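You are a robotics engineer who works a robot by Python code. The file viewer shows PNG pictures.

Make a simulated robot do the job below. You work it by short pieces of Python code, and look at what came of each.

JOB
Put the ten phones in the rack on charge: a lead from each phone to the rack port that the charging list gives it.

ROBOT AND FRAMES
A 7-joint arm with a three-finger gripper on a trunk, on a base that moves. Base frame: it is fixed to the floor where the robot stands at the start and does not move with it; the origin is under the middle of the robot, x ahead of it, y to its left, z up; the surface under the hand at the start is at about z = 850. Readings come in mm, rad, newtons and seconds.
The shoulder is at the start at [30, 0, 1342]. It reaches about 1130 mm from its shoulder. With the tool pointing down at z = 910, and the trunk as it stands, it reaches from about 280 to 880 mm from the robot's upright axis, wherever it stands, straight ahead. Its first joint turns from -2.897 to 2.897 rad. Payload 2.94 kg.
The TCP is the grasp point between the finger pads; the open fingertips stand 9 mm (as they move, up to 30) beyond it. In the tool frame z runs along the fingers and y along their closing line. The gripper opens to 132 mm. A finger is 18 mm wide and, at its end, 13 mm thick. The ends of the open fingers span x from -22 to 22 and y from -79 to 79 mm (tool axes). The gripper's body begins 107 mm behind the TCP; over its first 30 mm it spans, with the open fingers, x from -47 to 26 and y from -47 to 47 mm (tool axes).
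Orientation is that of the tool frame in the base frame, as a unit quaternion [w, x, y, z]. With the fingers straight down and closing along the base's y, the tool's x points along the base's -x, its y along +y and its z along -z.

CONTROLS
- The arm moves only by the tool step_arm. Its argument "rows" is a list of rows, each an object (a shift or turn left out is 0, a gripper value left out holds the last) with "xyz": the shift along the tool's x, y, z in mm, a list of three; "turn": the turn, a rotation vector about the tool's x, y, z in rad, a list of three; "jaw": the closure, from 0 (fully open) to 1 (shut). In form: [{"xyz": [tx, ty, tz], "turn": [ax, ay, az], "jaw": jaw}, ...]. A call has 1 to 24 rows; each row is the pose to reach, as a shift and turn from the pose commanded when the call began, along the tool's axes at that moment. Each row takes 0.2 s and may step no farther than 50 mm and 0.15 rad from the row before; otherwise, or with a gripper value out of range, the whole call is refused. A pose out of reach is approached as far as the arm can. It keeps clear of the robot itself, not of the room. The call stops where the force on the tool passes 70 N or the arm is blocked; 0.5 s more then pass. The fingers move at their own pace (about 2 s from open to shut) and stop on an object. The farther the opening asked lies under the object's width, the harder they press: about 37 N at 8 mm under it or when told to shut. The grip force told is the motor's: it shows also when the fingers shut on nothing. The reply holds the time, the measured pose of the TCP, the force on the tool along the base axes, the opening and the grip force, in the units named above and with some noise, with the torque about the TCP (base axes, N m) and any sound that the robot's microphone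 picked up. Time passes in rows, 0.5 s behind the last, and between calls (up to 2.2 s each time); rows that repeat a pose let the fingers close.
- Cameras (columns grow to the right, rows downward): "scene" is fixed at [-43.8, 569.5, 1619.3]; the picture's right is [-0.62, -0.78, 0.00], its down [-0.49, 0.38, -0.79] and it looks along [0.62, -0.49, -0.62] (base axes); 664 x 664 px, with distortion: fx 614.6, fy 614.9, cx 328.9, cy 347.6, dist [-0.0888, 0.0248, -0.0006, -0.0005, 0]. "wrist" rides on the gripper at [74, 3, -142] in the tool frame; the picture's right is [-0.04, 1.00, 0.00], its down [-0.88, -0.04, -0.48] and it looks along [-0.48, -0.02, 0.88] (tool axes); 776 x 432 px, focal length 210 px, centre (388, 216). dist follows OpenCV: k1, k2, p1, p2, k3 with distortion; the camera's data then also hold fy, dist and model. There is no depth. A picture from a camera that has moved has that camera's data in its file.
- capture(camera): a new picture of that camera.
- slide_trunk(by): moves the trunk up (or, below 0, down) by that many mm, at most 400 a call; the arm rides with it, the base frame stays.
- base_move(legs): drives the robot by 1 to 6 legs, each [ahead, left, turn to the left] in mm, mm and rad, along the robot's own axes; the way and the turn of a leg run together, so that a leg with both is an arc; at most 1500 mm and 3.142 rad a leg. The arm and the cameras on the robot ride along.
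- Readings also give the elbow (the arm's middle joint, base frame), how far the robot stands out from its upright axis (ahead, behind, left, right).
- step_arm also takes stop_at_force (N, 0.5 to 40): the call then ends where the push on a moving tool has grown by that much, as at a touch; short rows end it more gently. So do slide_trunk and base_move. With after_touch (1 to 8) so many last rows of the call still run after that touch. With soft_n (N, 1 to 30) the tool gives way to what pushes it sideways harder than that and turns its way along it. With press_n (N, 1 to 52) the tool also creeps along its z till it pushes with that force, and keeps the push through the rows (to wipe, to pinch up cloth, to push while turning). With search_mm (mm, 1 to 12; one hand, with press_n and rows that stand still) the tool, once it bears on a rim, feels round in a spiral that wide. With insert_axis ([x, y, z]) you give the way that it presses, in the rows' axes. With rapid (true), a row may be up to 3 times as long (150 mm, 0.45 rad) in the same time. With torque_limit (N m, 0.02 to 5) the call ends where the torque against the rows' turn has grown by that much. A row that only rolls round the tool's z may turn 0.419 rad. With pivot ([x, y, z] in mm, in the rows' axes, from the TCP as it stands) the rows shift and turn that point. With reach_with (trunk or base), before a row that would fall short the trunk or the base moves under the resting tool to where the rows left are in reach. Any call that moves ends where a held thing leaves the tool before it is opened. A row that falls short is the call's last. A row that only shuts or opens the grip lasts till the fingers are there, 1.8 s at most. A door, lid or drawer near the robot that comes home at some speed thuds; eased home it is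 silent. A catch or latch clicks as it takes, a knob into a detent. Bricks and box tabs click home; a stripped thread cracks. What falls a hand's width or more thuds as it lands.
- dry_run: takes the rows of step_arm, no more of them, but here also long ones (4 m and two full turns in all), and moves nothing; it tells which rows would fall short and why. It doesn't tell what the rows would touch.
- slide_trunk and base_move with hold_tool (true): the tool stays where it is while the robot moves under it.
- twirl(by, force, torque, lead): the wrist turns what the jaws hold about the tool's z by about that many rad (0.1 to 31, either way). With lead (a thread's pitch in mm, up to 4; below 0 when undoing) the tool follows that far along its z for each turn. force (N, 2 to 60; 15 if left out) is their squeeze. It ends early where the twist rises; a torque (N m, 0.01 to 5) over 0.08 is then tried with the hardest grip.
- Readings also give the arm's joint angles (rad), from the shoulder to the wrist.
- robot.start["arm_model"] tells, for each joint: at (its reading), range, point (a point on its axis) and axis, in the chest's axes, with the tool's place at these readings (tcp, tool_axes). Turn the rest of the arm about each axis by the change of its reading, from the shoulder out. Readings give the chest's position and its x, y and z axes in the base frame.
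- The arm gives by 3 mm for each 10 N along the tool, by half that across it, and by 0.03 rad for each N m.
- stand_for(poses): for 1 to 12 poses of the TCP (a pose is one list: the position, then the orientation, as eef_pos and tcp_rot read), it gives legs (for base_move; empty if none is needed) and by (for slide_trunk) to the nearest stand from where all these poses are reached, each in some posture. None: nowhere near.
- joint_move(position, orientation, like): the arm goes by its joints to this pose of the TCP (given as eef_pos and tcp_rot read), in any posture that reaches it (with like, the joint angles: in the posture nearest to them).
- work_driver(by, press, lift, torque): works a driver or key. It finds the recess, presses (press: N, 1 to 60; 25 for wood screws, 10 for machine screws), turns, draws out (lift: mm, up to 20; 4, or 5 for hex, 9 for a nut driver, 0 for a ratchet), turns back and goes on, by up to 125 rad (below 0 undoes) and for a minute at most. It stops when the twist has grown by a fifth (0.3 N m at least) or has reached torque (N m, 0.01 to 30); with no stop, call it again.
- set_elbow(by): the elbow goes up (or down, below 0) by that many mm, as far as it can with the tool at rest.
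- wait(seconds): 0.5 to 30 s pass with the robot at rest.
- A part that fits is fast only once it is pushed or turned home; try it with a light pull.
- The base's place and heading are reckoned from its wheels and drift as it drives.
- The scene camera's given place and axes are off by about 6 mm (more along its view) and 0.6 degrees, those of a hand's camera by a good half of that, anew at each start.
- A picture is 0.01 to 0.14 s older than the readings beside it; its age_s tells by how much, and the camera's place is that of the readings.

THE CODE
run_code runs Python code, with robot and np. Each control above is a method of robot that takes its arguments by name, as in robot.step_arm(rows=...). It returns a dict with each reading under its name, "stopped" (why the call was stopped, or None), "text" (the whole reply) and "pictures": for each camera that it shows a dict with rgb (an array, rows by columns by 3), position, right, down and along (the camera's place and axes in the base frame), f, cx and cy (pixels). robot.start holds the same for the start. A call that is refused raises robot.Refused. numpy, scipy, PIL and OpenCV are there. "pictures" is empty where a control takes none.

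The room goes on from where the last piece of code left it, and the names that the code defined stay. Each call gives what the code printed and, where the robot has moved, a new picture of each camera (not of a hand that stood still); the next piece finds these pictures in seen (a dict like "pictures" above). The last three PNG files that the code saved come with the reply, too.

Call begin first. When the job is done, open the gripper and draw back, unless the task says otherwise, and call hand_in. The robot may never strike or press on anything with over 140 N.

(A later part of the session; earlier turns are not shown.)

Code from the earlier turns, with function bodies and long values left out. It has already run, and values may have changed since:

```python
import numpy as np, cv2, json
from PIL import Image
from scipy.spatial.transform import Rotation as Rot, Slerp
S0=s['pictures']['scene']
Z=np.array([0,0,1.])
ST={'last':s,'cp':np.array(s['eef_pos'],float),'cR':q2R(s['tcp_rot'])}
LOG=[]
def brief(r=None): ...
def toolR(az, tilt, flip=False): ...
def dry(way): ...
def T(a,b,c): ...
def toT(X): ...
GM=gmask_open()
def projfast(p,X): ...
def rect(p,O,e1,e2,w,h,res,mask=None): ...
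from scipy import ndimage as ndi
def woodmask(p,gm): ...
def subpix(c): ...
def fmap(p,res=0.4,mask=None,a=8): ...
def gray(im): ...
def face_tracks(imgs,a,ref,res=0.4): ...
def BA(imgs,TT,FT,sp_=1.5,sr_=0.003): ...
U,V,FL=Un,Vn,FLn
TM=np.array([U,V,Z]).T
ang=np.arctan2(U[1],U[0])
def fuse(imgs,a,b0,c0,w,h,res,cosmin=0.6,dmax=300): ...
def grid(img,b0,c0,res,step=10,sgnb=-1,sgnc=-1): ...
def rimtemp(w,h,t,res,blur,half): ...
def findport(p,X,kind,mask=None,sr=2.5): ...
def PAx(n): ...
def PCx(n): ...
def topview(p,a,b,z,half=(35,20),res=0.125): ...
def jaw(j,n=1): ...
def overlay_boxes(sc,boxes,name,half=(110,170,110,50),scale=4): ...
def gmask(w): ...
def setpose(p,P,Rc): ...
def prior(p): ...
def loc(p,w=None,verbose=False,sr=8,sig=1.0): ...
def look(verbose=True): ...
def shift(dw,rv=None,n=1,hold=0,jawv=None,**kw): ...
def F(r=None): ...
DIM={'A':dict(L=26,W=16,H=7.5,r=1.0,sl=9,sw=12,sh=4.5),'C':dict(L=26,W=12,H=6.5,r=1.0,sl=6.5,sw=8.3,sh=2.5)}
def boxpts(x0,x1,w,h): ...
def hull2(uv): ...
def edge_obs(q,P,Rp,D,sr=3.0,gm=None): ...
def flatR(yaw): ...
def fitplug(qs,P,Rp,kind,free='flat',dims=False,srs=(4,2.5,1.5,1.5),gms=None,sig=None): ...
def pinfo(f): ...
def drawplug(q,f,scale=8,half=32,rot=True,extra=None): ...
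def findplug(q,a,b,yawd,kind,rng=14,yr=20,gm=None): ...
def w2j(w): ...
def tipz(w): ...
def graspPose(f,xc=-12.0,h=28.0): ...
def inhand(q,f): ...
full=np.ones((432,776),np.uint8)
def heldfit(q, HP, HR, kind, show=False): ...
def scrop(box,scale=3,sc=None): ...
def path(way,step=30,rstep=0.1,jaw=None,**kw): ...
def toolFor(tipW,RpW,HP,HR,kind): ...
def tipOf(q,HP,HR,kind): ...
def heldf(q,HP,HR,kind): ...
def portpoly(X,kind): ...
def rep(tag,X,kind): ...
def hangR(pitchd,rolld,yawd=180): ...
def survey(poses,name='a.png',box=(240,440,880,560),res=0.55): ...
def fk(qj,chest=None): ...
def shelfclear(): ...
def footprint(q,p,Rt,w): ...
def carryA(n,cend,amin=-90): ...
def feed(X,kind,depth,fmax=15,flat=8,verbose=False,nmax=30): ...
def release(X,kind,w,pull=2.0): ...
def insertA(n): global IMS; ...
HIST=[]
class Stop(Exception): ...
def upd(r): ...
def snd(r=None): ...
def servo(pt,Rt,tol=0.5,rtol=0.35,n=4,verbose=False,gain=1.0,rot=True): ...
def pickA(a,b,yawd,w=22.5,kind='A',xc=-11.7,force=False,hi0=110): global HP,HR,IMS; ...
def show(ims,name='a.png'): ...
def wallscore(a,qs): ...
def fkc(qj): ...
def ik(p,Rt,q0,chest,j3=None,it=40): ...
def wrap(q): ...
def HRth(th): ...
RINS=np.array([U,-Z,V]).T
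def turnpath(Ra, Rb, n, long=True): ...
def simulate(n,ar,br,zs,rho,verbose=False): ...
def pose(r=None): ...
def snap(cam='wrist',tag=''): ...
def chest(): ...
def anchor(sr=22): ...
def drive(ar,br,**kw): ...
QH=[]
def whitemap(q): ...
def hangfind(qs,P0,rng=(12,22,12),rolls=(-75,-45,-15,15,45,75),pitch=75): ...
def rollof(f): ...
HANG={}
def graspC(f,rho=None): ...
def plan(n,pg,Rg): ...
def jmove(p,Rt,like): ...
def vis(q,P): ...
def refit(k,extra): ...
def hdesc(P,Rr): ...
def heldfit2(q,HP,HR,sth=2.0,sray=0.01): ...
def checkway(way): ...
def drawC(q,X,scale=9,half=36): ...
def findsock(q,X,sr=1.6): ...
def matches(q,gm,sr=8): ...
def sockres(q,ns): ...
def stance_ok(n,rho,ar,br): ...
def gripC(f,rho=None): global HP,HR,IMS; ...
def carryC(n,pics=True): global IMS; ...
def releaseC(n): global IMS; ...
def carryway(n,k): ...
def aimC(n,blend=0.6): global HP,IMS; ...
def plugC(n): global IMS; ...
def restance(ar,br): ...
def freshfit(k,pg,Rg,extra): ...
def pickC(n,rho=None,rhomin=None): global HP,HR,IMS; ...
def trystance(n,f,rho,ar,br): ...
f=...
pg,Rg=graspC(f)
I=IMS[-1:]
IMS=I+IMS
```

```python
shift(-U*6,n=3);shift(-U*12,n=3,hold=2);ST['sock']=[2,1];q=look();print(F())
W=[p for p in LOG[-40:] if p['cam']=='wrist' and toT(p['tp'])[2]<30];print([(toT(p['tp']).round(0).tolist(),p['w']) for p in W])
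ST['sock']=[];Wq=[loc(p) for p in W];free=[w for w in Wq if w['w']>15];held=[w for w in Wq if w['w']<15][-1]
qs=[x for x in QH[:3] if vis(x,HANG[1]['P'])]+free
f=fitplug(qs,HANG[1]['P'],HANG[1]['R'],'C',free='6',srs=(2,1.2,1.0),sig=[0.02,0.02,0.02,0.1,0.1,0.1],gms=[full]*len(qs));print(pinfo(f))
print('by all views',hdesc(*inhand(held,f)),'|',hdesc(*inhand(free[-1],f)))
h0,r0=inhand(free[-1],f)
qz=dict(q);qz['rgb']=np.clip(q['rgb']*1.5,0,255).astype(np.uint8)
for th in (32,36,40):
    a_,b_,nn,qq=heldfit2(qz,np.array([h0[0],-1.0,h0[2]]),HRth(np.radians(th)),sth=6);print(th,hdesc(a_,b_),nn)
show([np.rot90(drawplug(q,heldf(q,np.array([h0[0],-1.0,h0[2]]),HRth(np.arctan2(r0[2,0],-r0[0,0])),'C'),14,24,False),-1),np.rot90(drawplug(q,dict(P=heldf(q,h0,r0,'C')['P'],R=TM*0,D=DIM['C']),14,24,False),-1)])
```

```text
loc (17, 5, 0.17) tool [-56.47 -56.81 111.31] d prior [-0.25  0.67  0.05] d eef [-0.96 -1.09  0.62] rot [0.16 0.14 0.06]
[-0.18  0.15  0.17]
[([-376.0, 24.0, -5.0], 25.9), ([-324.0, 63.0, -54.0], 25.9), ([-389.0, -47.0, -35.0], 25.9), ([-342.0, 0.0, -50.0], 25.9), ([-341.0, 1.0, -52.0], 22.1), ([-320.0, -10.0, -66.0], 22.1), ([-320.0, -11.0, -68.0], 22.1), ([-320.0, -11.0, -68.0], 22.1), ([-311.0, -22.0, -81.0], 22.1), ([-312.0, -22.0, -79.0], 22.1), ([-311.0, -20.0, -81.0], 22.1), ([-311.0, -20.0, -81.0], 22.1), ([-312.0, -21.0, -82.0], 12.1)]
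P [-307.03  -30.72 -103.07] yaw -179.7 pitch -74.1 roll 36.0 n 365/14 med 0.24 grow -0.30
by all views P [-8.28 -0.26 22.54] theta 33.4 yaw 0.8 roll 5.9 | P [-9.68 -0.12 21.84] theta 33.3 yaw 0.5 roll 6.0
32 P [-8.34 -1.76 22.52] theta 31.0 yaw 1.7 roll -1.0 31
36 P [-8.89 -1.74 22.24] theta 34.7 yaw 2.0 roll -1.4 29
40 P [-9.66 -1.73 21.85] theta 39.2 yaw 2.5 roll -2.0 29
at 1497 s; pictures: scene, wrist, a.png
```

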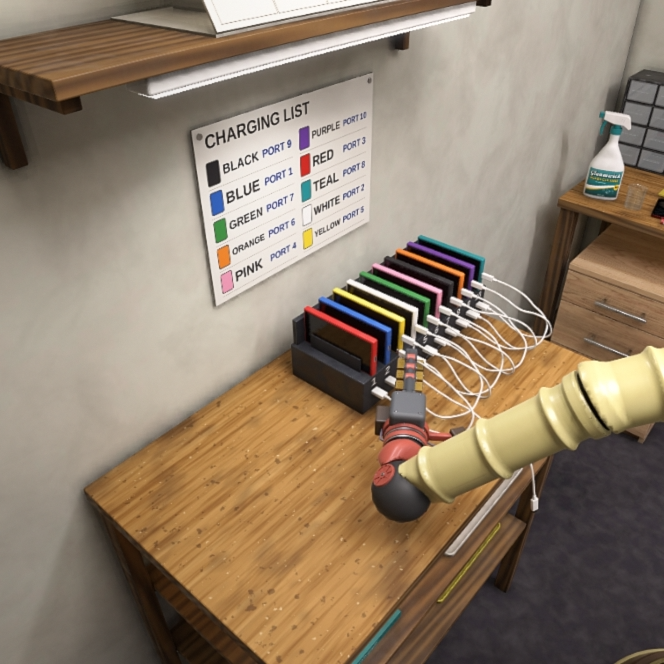

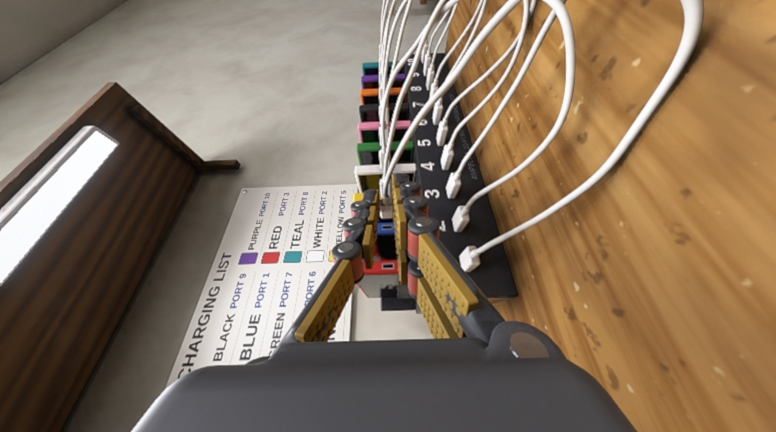

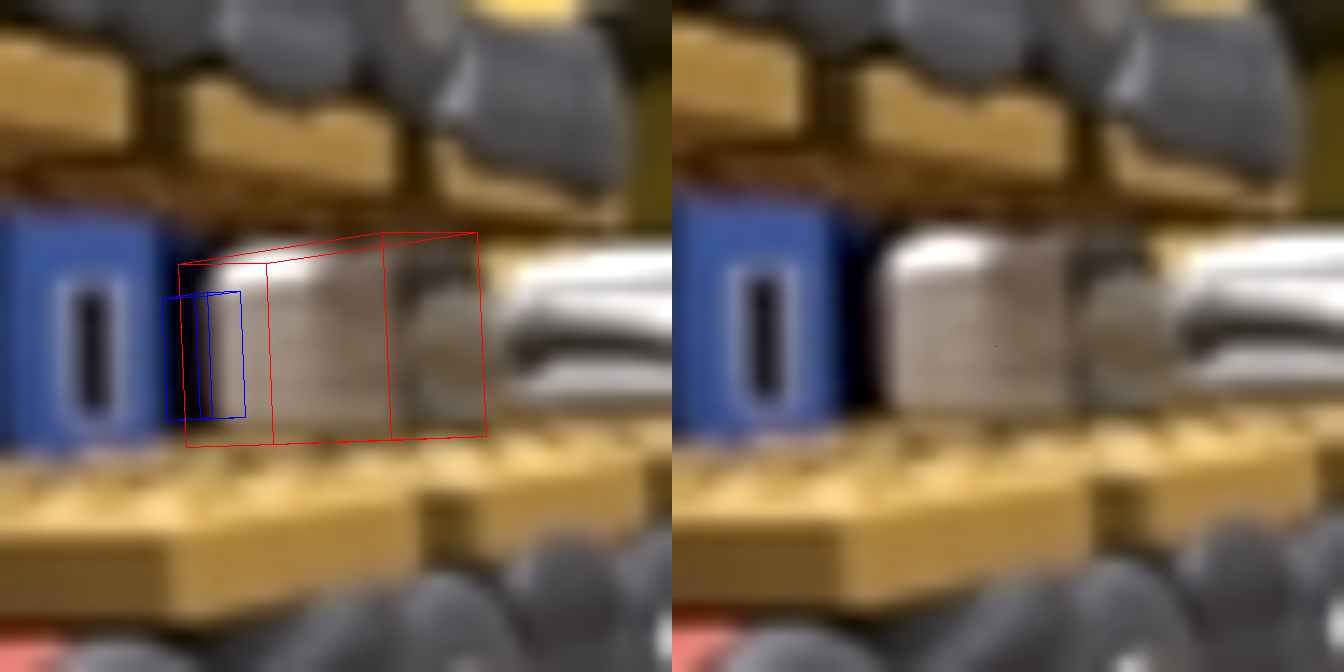

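```python
HP=np.array([-10.3,-1.15,24.5]);HR=Rot.from_rotvec([0,0,np.radians(0.8)]).as_matrix()@HRth(np.radians(35.5))
X=PCx(2);ST['sock']=[2,1];pt,Rt=toolFor(X-U*12,RINS,HP,HR,'C');q=servo(pt,Rt,1.0,0.6,n=3);IMS=[drawC(q,X,7)];print(sockres(q,[2,1]))
ST['sock']=[1];pt,Rt=toolFor(X-U*4,RINS,HP,HR,'C');q=servo(pt,Rt,(1.0,0.35,0.35),0.6,n=6);IMS.append(drawC(q,X,7));plugC(2)
```

```text
{2: [-0.0, -0.51, -0.31], 1: [0.0, -0.21, -0.14]}
-3.1(-1.0,-0.1):-0 -1.9(0.0,-0.2):-0 -0.6(0.2,-0.1):1 0.3(-0.0,0.6):1 0.8(-0.0,0.2):2 1.2(0.0,-0.4):3 2.1(0.0,-0.5):6 2.4(0.0,-0.4):6 3.5(0.0,-0.3):8 4.6(0.1,-0.3):7 5.1(0.1,-0.3):6 ['heard: snap'] 6.7(0.1,-0.2):7 6.7(0.1,-0.2):8 6.8(0.1,-0.2):11 7.0(0.6,-0.2):19 F [-18.8    0.82  -0.2 ]
eased [0.03 0.11 0.35] depth 6.95 -> 6.85 []
open [0.25 0.09 0.07] []
clear [-0.58  0.52 -0.26] []
at 1520 s; pictures: scene, wrist, a.png
```

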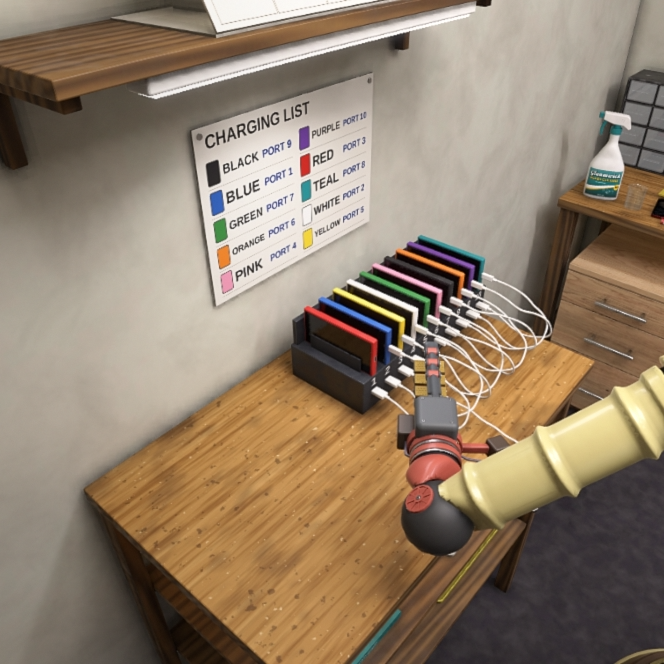

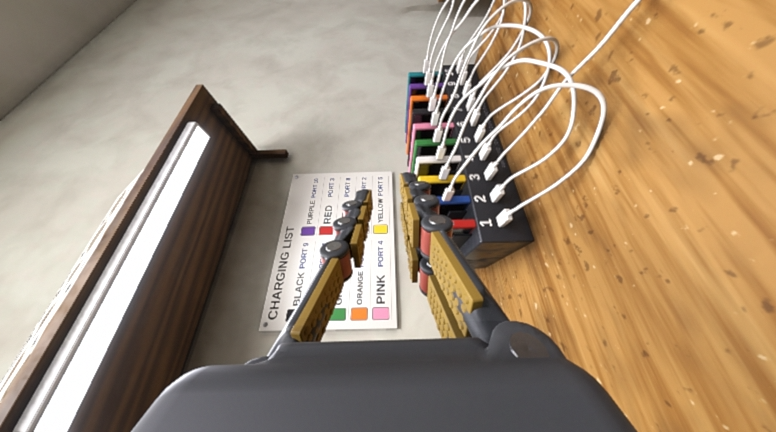

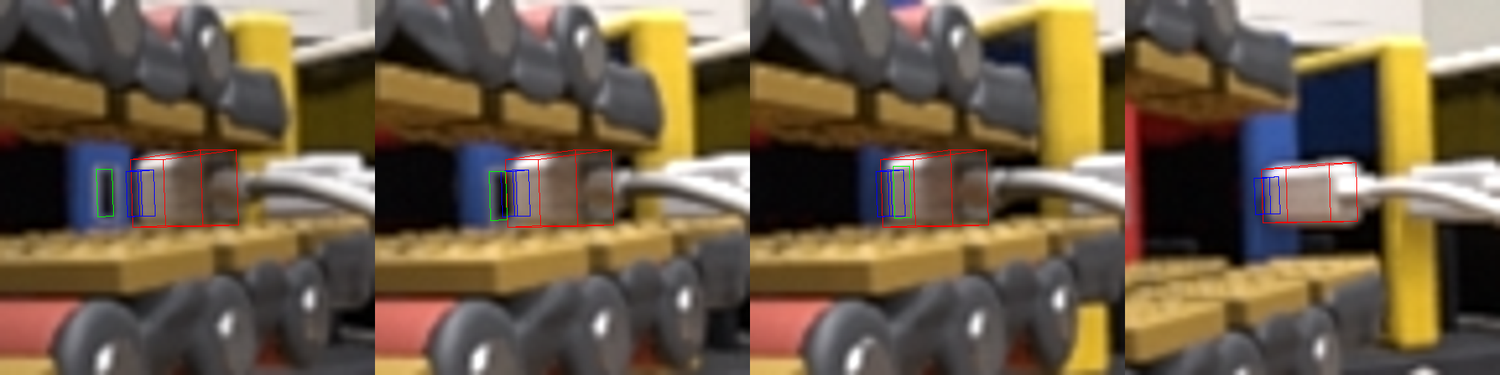

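```python
_hf2=heldfit2
def heldfit2(q,HP,HR,sth=2.0):
    c=projfast(q if 'Rt' in q else prior(q),q['pt']+q['Rt']@HP)[0].round().astype(int);lv=np.median(q['rgb'][c[1]-6:c[1]+7,c[0]-4:c[0]+5].min(-1))
    qz=dict(q);qz['rgb']=np.clip(q['rgb']*max(1,165/lv),0,255).astype(np.uint8);return _hf2(qz,HP,HR,sth)
_ff=freshfit
def freshfit(k,pg,Rg,extra):
    f,qs=_ff(k,pg,Rg,extra);old=[x for x in QH if abs(toT(x['position'])[1]-toT(f['P'])[1])<175 and vis(x,f['P'])]
    f2=fitplug(qs+old,HANG[k]['P'],HANG[k]['R'],'C',free='6',srs=(2,1.2,1.0),sig=[0.02,0.02,0.02,0.1,0.1,0.1],gms=[full]*len(qs)+[GM]*len(old));print('joint',pinfo(f2))
    return (f2 if f2['rms']<0.16 else f),qs
pickC(1);I=IMS[:]
carryC(1,False);aimC(1);show(I+IMS)
```

```text
margins [1.84 1.06 1.   0.41 0.69 0.37 0.49] min|j6| 0.76 err 0.000
before P [-305.99 -109.55 -105.79] yaw -179.5 pitch -78.0 roll 28.8 n 55/2 med 0.05 grow -0.14
fresh P [-306.69 -108.69 -103.46] yaw 179.9 pitch -74.9 roll 37.3 n 132/4 med 0.11 grow -0.33 [(39, 0, 0.08), (23, 0, 0.13), (17, 0, 0.13), (17, 0, 0.15)]
joint P [-306.06 -109.27 -105.03] yaw -179.0 pitch -76.6 roll 32.9 n 182/6 med 0.12 grow -0.17
pre P [-11.43  -0.2   23.51] theta 31.7 yaw -0.1 roll 0.2 [-0.12 -0.44  0.28]
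P [-11.35  -0.85  23.  ] theta 31.7 yaw 0.4 roll -0.3 -> P [-11.2   -0.97  23.07] theta 29.2 yaw 2.7 roll -1.6 35 w 11.9 29.1
margins [1.97 1.28 1.   0.5  0.77 0.27 0.38] min|j6| 0.83 err 0.000
carried [-0.822, 0.874, 0.131, 1.206, 1.658, -1.679, -2.541] [-0.14  0.48 -0.49] 11.9
loc (26, 3, 0.14) tool [-59.77 -14.67 112.13] d prior [-0.03 -0.31  0.77] d eef [ 0.07 -1.06  1.14] rot [0.14 0.13 0.01]
{1: [0.0, -0.45, -0.28]}
held now P [-12.26  -1.6   22.53] theta 29.0 yaw 3.1 roll -1.8 29
aimed [-4.73 -0.19  1.09] [-0.34  0.37  0.2 ] (23, 3, 0.16)
at 1578 s; pictures: scene, wrist, b.png, a.png
```

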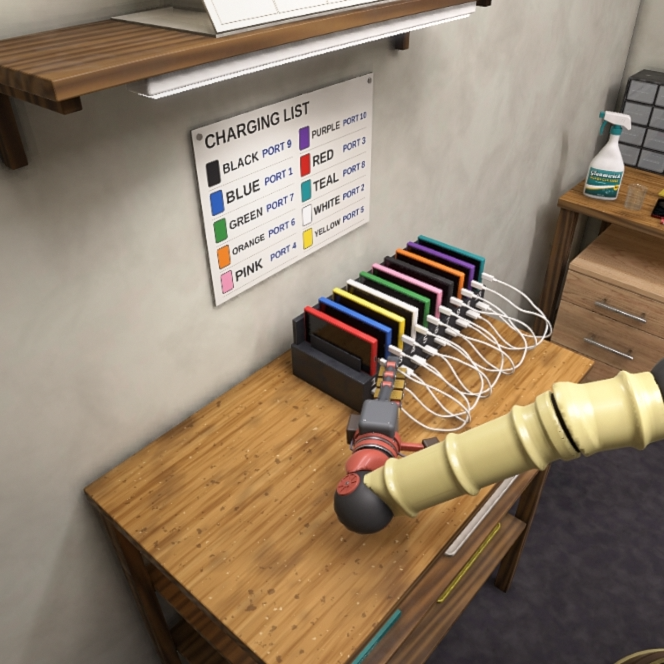

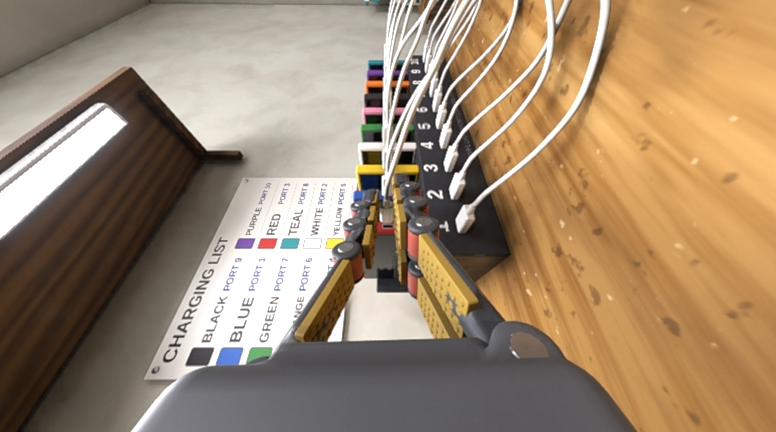

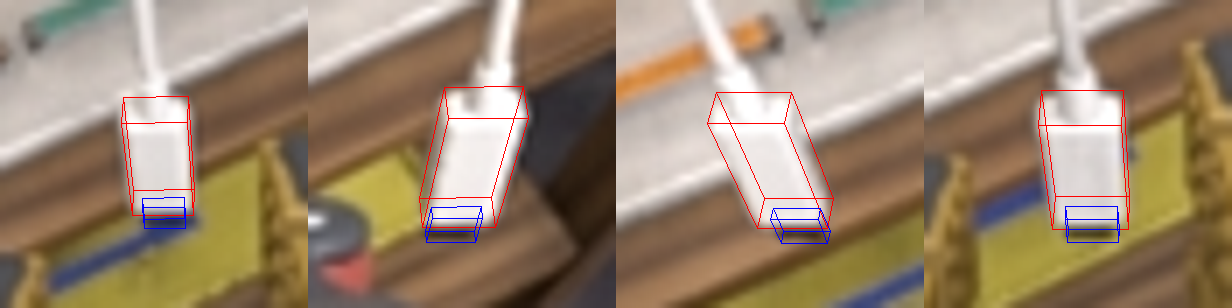

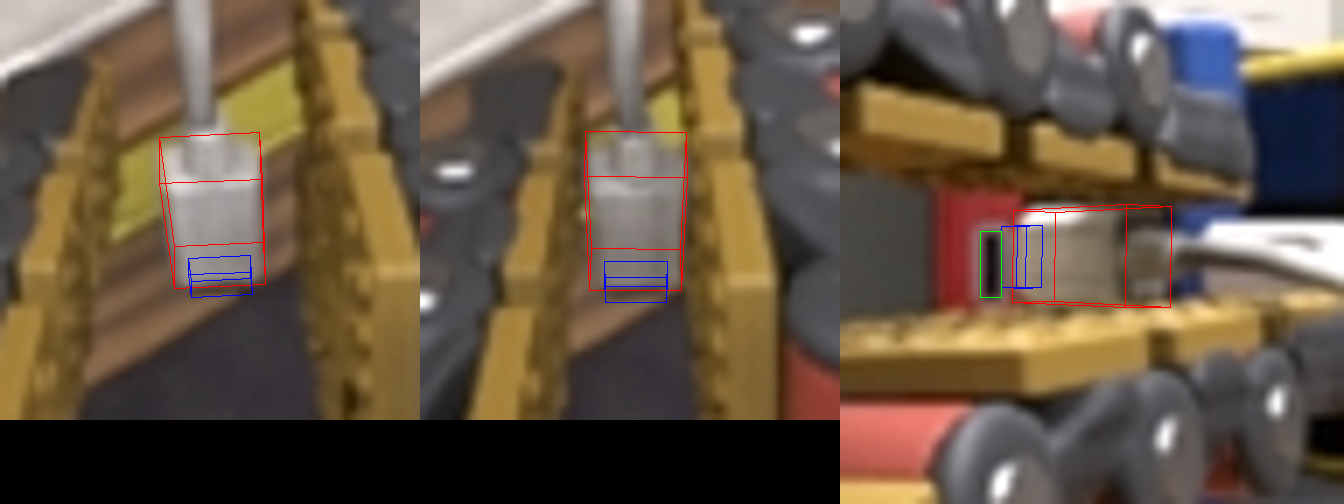

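```python
HP=np.array([-12.45,-1.15,22.8]);HR=Rot.from_rotvec([0,0,np.radians(0.8)]).as_matrix()@HRth(np.radians(32.5))
X=PCx(1);ST['sock']=[1];pt,Rt=toolFor(X-U*12,RINS,HP,HR,'C');q=servo(pt,Rt,1.0,0.6,n=3);IMS=[drawC(q,X,7)];print(sockres(q,[1]))
ST['sock']=[];q=look();off=sockres(q,[1])[1];print('socket against the map',off)
_PCx=PCx
def PCx(n): return _PCx(n)+(TM@np.array(off)*0.7 if n==1 else 0)
X=PCx(1);pt,Rt=toolFor(X-U*4,RINS,HP,HR,'C');q=servo(pt,Rt,(1.0,0.35,0.35),0.6,n=6);IMS.append(drawC(q,X,7));plugC(1)
```

```text
{1: [-0.0, -0.23, -0.06]}
loc (24, 3, 0.14) tool [-55.47 -18.58 112.04] d prior [0.07 0.15 0.72] d eef [ 0.49 -1.48  0.66] rot [ 0.09  0.2  -0.23]
socket against the map [-0.0, -0.3, -0.03]
-2.2(-0.2,-0.3):-0 -0.9(-0.8,-0.4):0 0.8(0.5,0.8):0 2.4(0.7,0.9):2 2.4(0.7,0.9):2 2.9(0.8,0.8):5 3.0(0.8,0.8):5 3.4(0.8,0.5):6 4.5(0.8,-0.0):6 5.0(0.7,-0.0):8 7.0(0.8,-0.0):6 ['heard: snap'] 7.8(0.7,0.0):6 8.3(0.6,0.0):8 8.4(0.7,-0.0):11 8.4(0.7,-0.0):13 F [-13.23  -0.7    0.55]
eased [-0.64 -0.15  1.3 ] depth 8.41 -> 8.36 []
open [-0.    0.32  0.29] []
clear [ 0.   -0.25 -0.45] []
at 1602 s; pictures: scene, wrist, a.png
```

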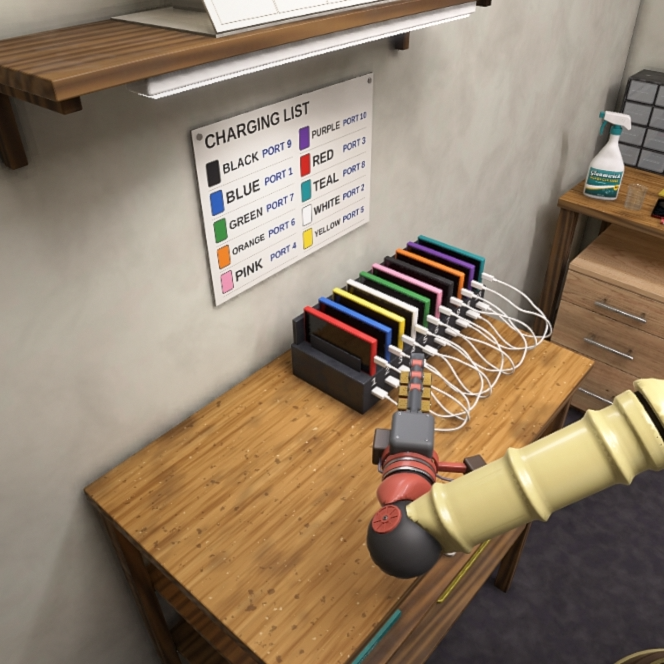

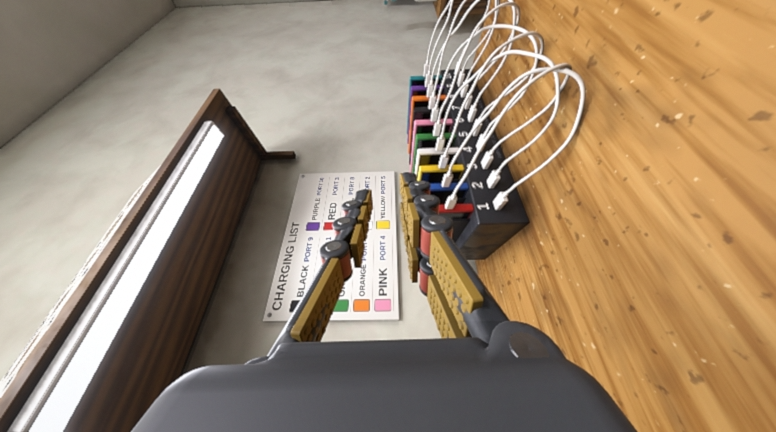

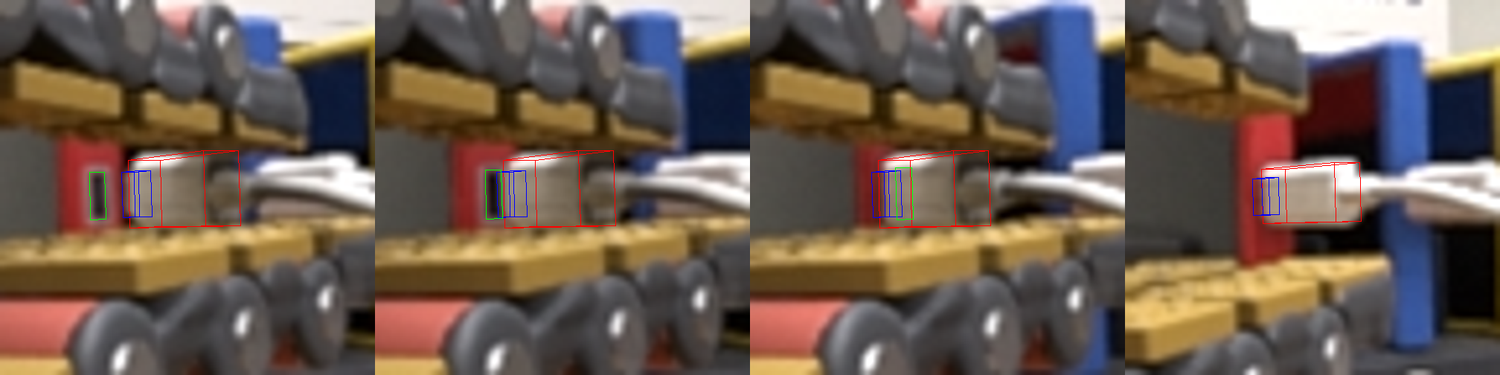

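```python
PCx=_PCx
jaw(0);q=look(False)
im,m,d=rect(q,T(235,125,495),-V,-Z,750,560,0.6);Image.fromarray(im).save('c.png')
Rv=toolR(ang-np.radians(25),np.radians(35),flip=True);p0,Rs=pose()
RR,roll=turnpath(Rv,Rs,17);RR=RR[::-1];ph=T(-120,-40,240)
way=[(p0+(ph-p0)*t,R_) for t,R_ in zip(np.linspace(0,1,17),RR)][1:]
views=[(T(-15,b,205),Rv) for b in (-30,-130,-230,-330)]
print(checkway(way+views));path(way,step=30,rstep=0.13)
QF=[]
for v in views:
    path([v],step=20);upd(robot.wait(seconds=0.5));QF.append(look());print(shelfclear(),toT(QF[-1]['position']),ST['last']['joint angles'])
def strip(c,qs):
    out=[]
    for n in range(1,11):
        X=T(0,-31-40*(n-1),c);ok=[x for x in qs if vis(x,X) and vis(x,X-U*30)];x=min(ok or qs,key=lambda x:abs(toT(x['position'])[1]-toT(X)[1]))
        im,m,d=rect(x,X+U*20+V*18,-V,-U,180,300,0.2);im=np.ascontiguousarray(im)
        for a in (0,-26): y=int((20-a)/0.2);cv2.line(im,(0,y),(25,y),(0,255,0),1);cv2.line(im,(155,y),(180,y),(0,255,0),1)
        out.append(im)
    return np.hstack(out)
Image.fromarray(strip(119,QF)).save('a.png')
```

```text
margins [1.91 1.51 1.   0.79 0.01 0.3  0.63] min|j6| 0.81 err 0.000
False
loc (113, 0, 0.07) tool [-14.11 -28.07 206.96] d prior [-1.22 -0.01  1.01] d eef [ 0.42 -1.11  1.38] rot [-0.04 -0.07 -0.04]
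186.7251041573028 [-35.46 -24.45 364.4 ] [-0.571, 0.426, 0.234, 1.082, 2.628, -1.012, 1.021]
loc (52, 0, 0.1) tool [ -16.06 -132.12  206.45] d prior [-1.25  0.58  0.29] d eef [-0.89 -0.2   0.67] rot [ 0.06 -0.09  0.08]
187.9625689151897 [ -36.86 -126.49  363.91] [-0.428, 0.328, 0.267, 1.196, 2.656, -0.913, 0.906]
loc (29, 0, 0.08) tool [ -13.91 -230.74  205.27] d prior [-1.23  0.36  0.33] d eef [-0.48 -1.25  1.19] rot [0.14 0.03 0.07]
188.67986560036388 [ -35.32 -226.02  362.68] [-0.274, 0.283, 0.278, 1.253, 2.731, -0.82, 0.742]
loc (24, 0, 0.16) tool [ -16.59 -330.62  205.28] d prior [-0.99  0.51 -0.77] d eef [-0.16 -0.72 -0.4 ] rot [0.22 0.03 0.06]
190.32187934577541 [ -38.01 -326.09  362.69] [-0.115, 0.272, 0.272, 1.274, 2.833, -0.759, 0.543]
at 1625 s; pictures: scene, wrist, c.png, a.png
```

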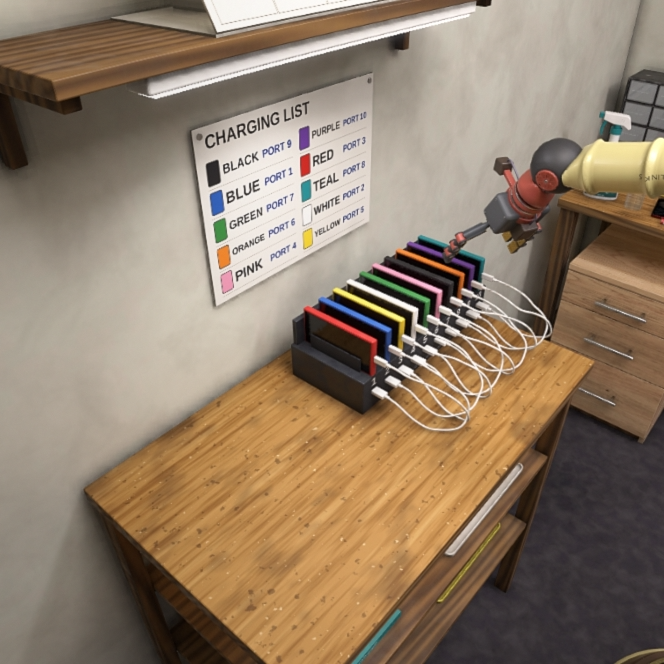

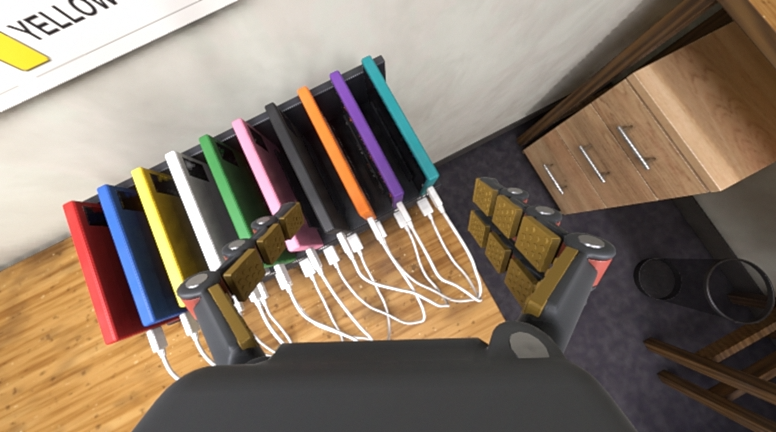

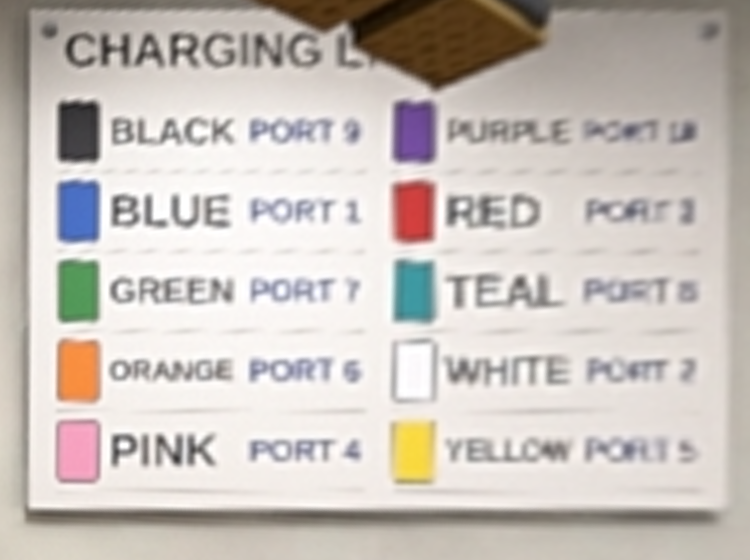

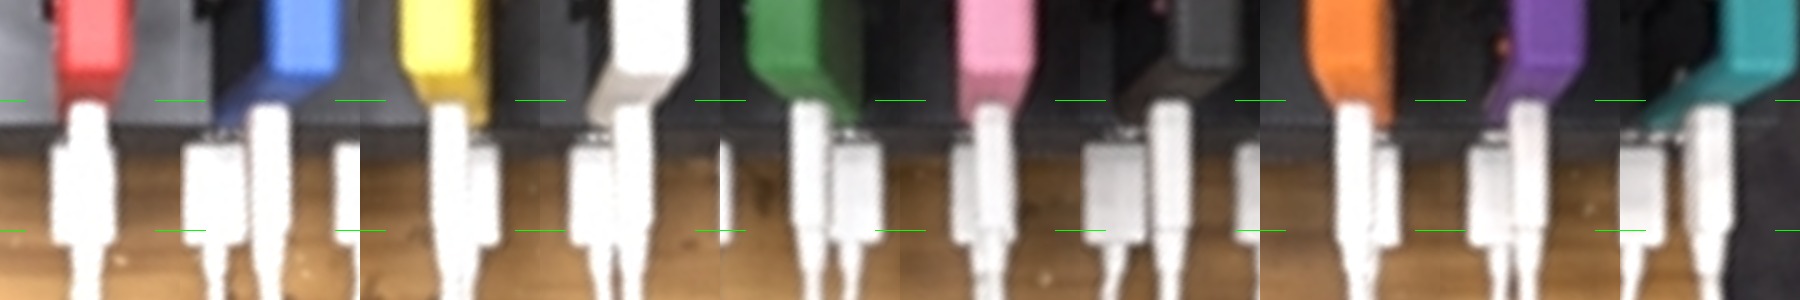

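```python
def edgepos(x,X,half,ch,sign,wid=1.5):
    ts=np.arange(-half,half+0.01,0.1);P=X+ts[:,None,None]*U+np.linspace(-wid,wid,7)[None,:,None]*V
    uv=projfast(x,P)[0];img=x['rgb'].astype(np.float32);img=img.min(-1) if ch=='min' else img.max(-1)
    v=ndi.map_coordinates(img,[uv[...,1],uv[...,0]],order=1).mean(1);g=sign*np.gradient(ndi.gaussian_filter1d(v,4));g=np.maximum(g-0.4*g.max(),0)
    return toT(X)[0]+(g*ts).sum()/g.sum()
path([(T(-15,-360,200),toolR(ang-np.radians(35),np.radians(35),flip=True))],step=15);upd(robot.wait(seconds=0.5));QF.append(look(False))
for n in range(1,11):
    b=-31-40*(n-1);ok=[x for x in QF if vis(x,T(0,b,119)) and vis(x,T(0,b,150)) and abs(toT(x['position'])[1]-b)<115]
    pf=[edgepos(x,T(-0.5,b,119),2.5,'min',-1) for x in ok];ph=[edgepos(x,T(1.0,b,150),3,'max',1,2.5) for x in ok]
    print(n,'plug front',np.round(pf,2),'phone end',np.round(ph,2))
x=QF[-1];im,m,d=rect(x,T(30,-290,119),-V,-U,1100,700,0.12);Image.fromarray(im).save('a.png')
```

```text
1 plug front [-0.36 -0.44] phone end [0.45 0.4 ]
2 plug front [-0.82 -0.95] phone end [-0.07 -0.06]
3 plug front [-0.38 -0.59] phone end [-1.12 -0.21]
4 plug front [-0.98 -1.25] phone end [-0.21 -1.01]
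5 plug front [-0.25 -0.36] phone end [0.14 0.59]
6 plug front [-0.55 -0.82 -0.58] phone end [-1.1   0.38 -0.97]
7 plug front [-0.27 -0.21 -0.18] phone end [1.43 1.45 1.49]
8 plug front [-0.34 -0.52 -0.32] phone end [-0.78 -0.07 -0.72]
9 plug front [-0.28 -0.24] phone end [1.13 0.93]
10 plug front [-1.09 -1.15] phone end [-0.21  0.44]
at 1626 s; pictures: scene, wrist, a.png
```

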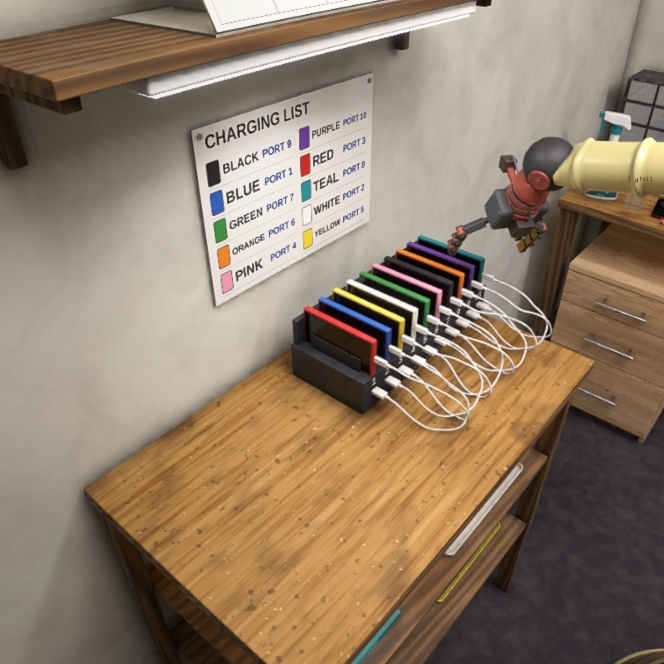

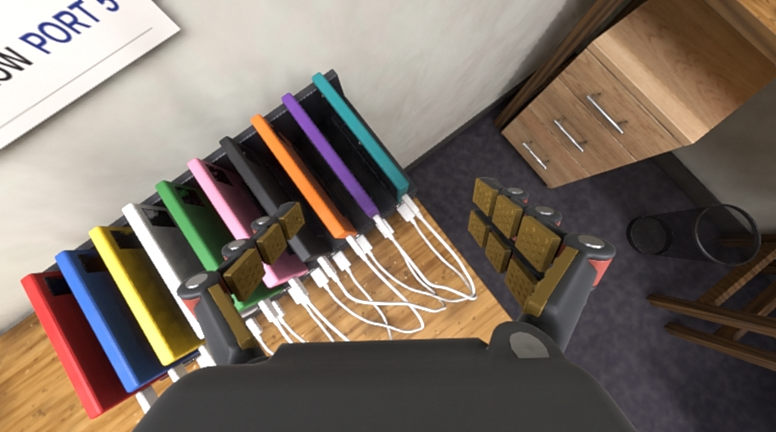

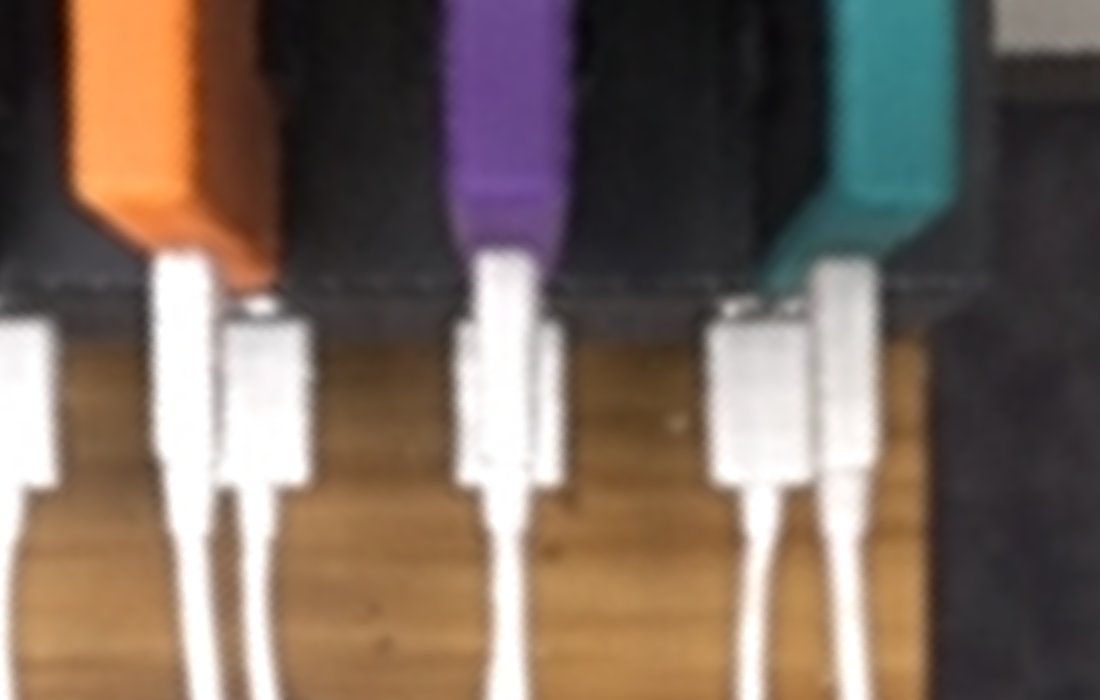

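```python
p0,Rs=pose();way=[(T(-120,-300,240),toolR(ang-np.radians(30),np.radians(35),flip=True)),(T(-330,-150,230),toolR(ang-np.radians(30),np.radians(40),flip=True))]
print(dry(way));path(way,step=25,jaw=0);r=upd(robot.wait(seconds=8));brief()
print([ (h['time'],l) for h in HIST for l in h['text'].split('\n') if l.startswith('heard') and 'snap' not in l])
sc=snap('scene');show([S0['rgb'],sc['rgb']],'b.png');show([scrop((280,220,580,460),4.5,sc)])
```

```text
every row is in reach
t 1638.4 p [248.5, -163.2, 1081.2] F [-0.2, -0.2, -0.4] T [-0.01, 0.01, -0.02] w 131.9 gf 0.2 stop None
    ['mean force: [0.02, 0.09, 0.02]', 'stops so far: 1, the hardest at 85 N']
[]
at 1638 s; pictures: scene, wrist, b.png, a.png
```

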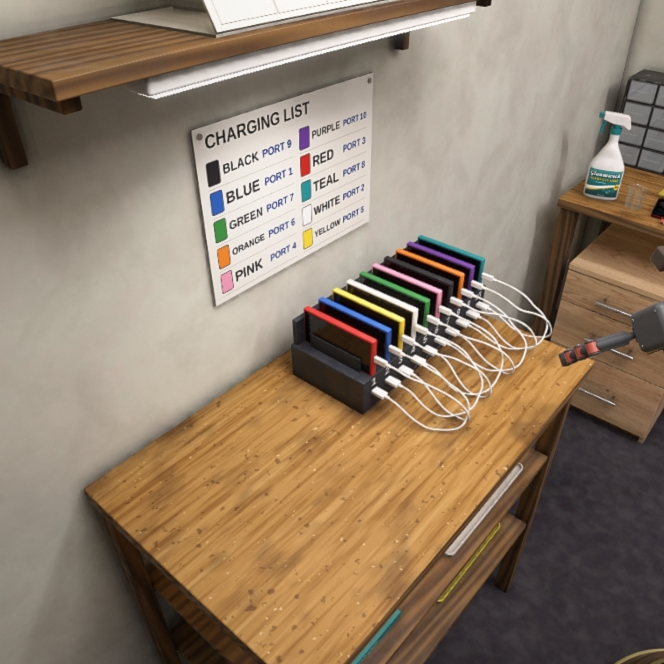

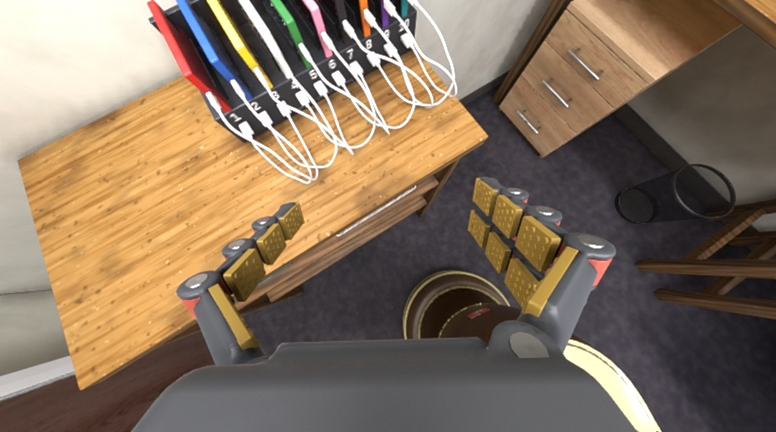

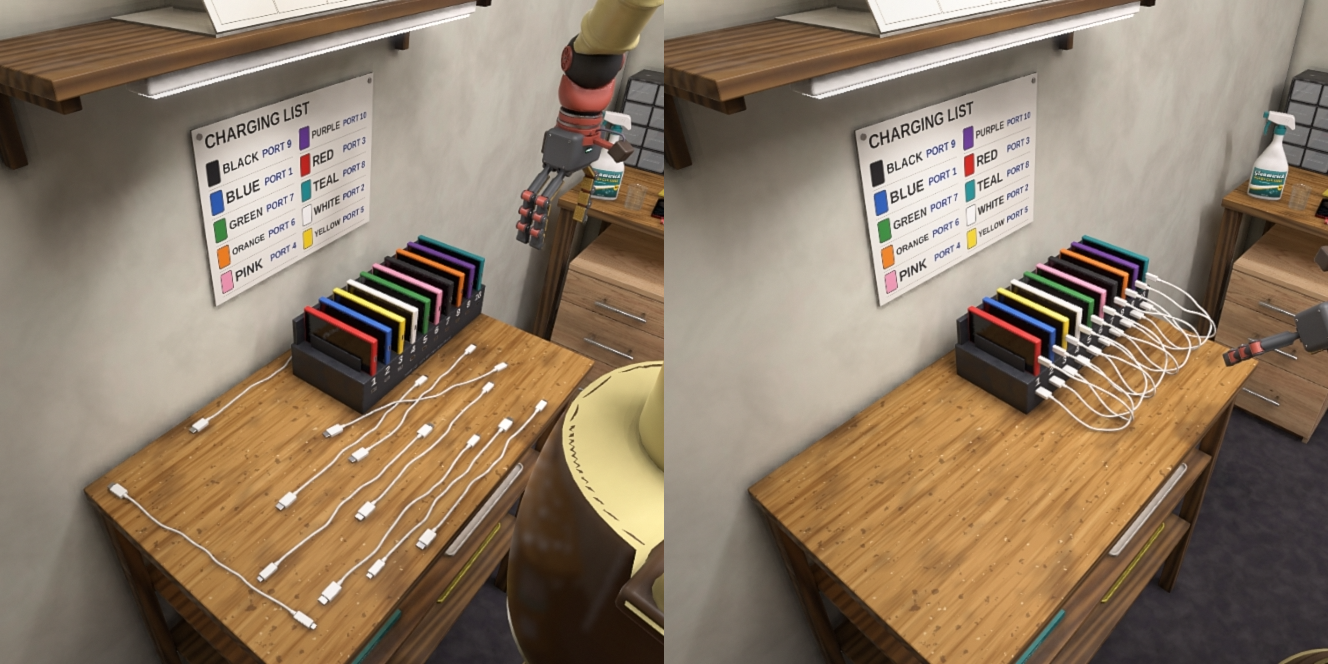

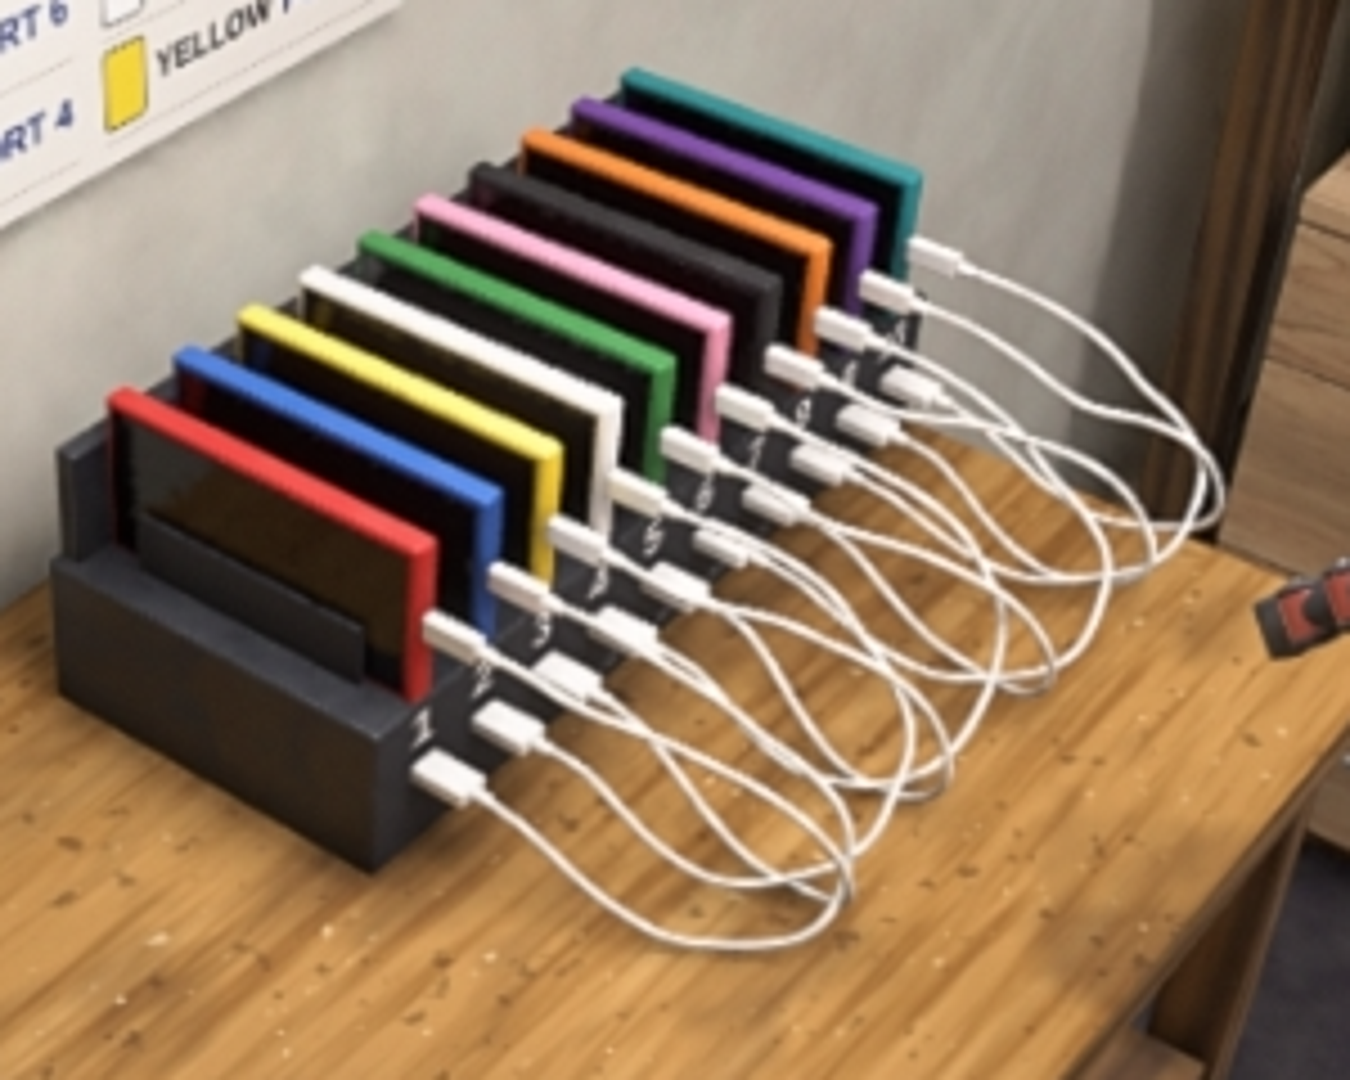

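Request:
hand_in()

```text
Handed in.
```

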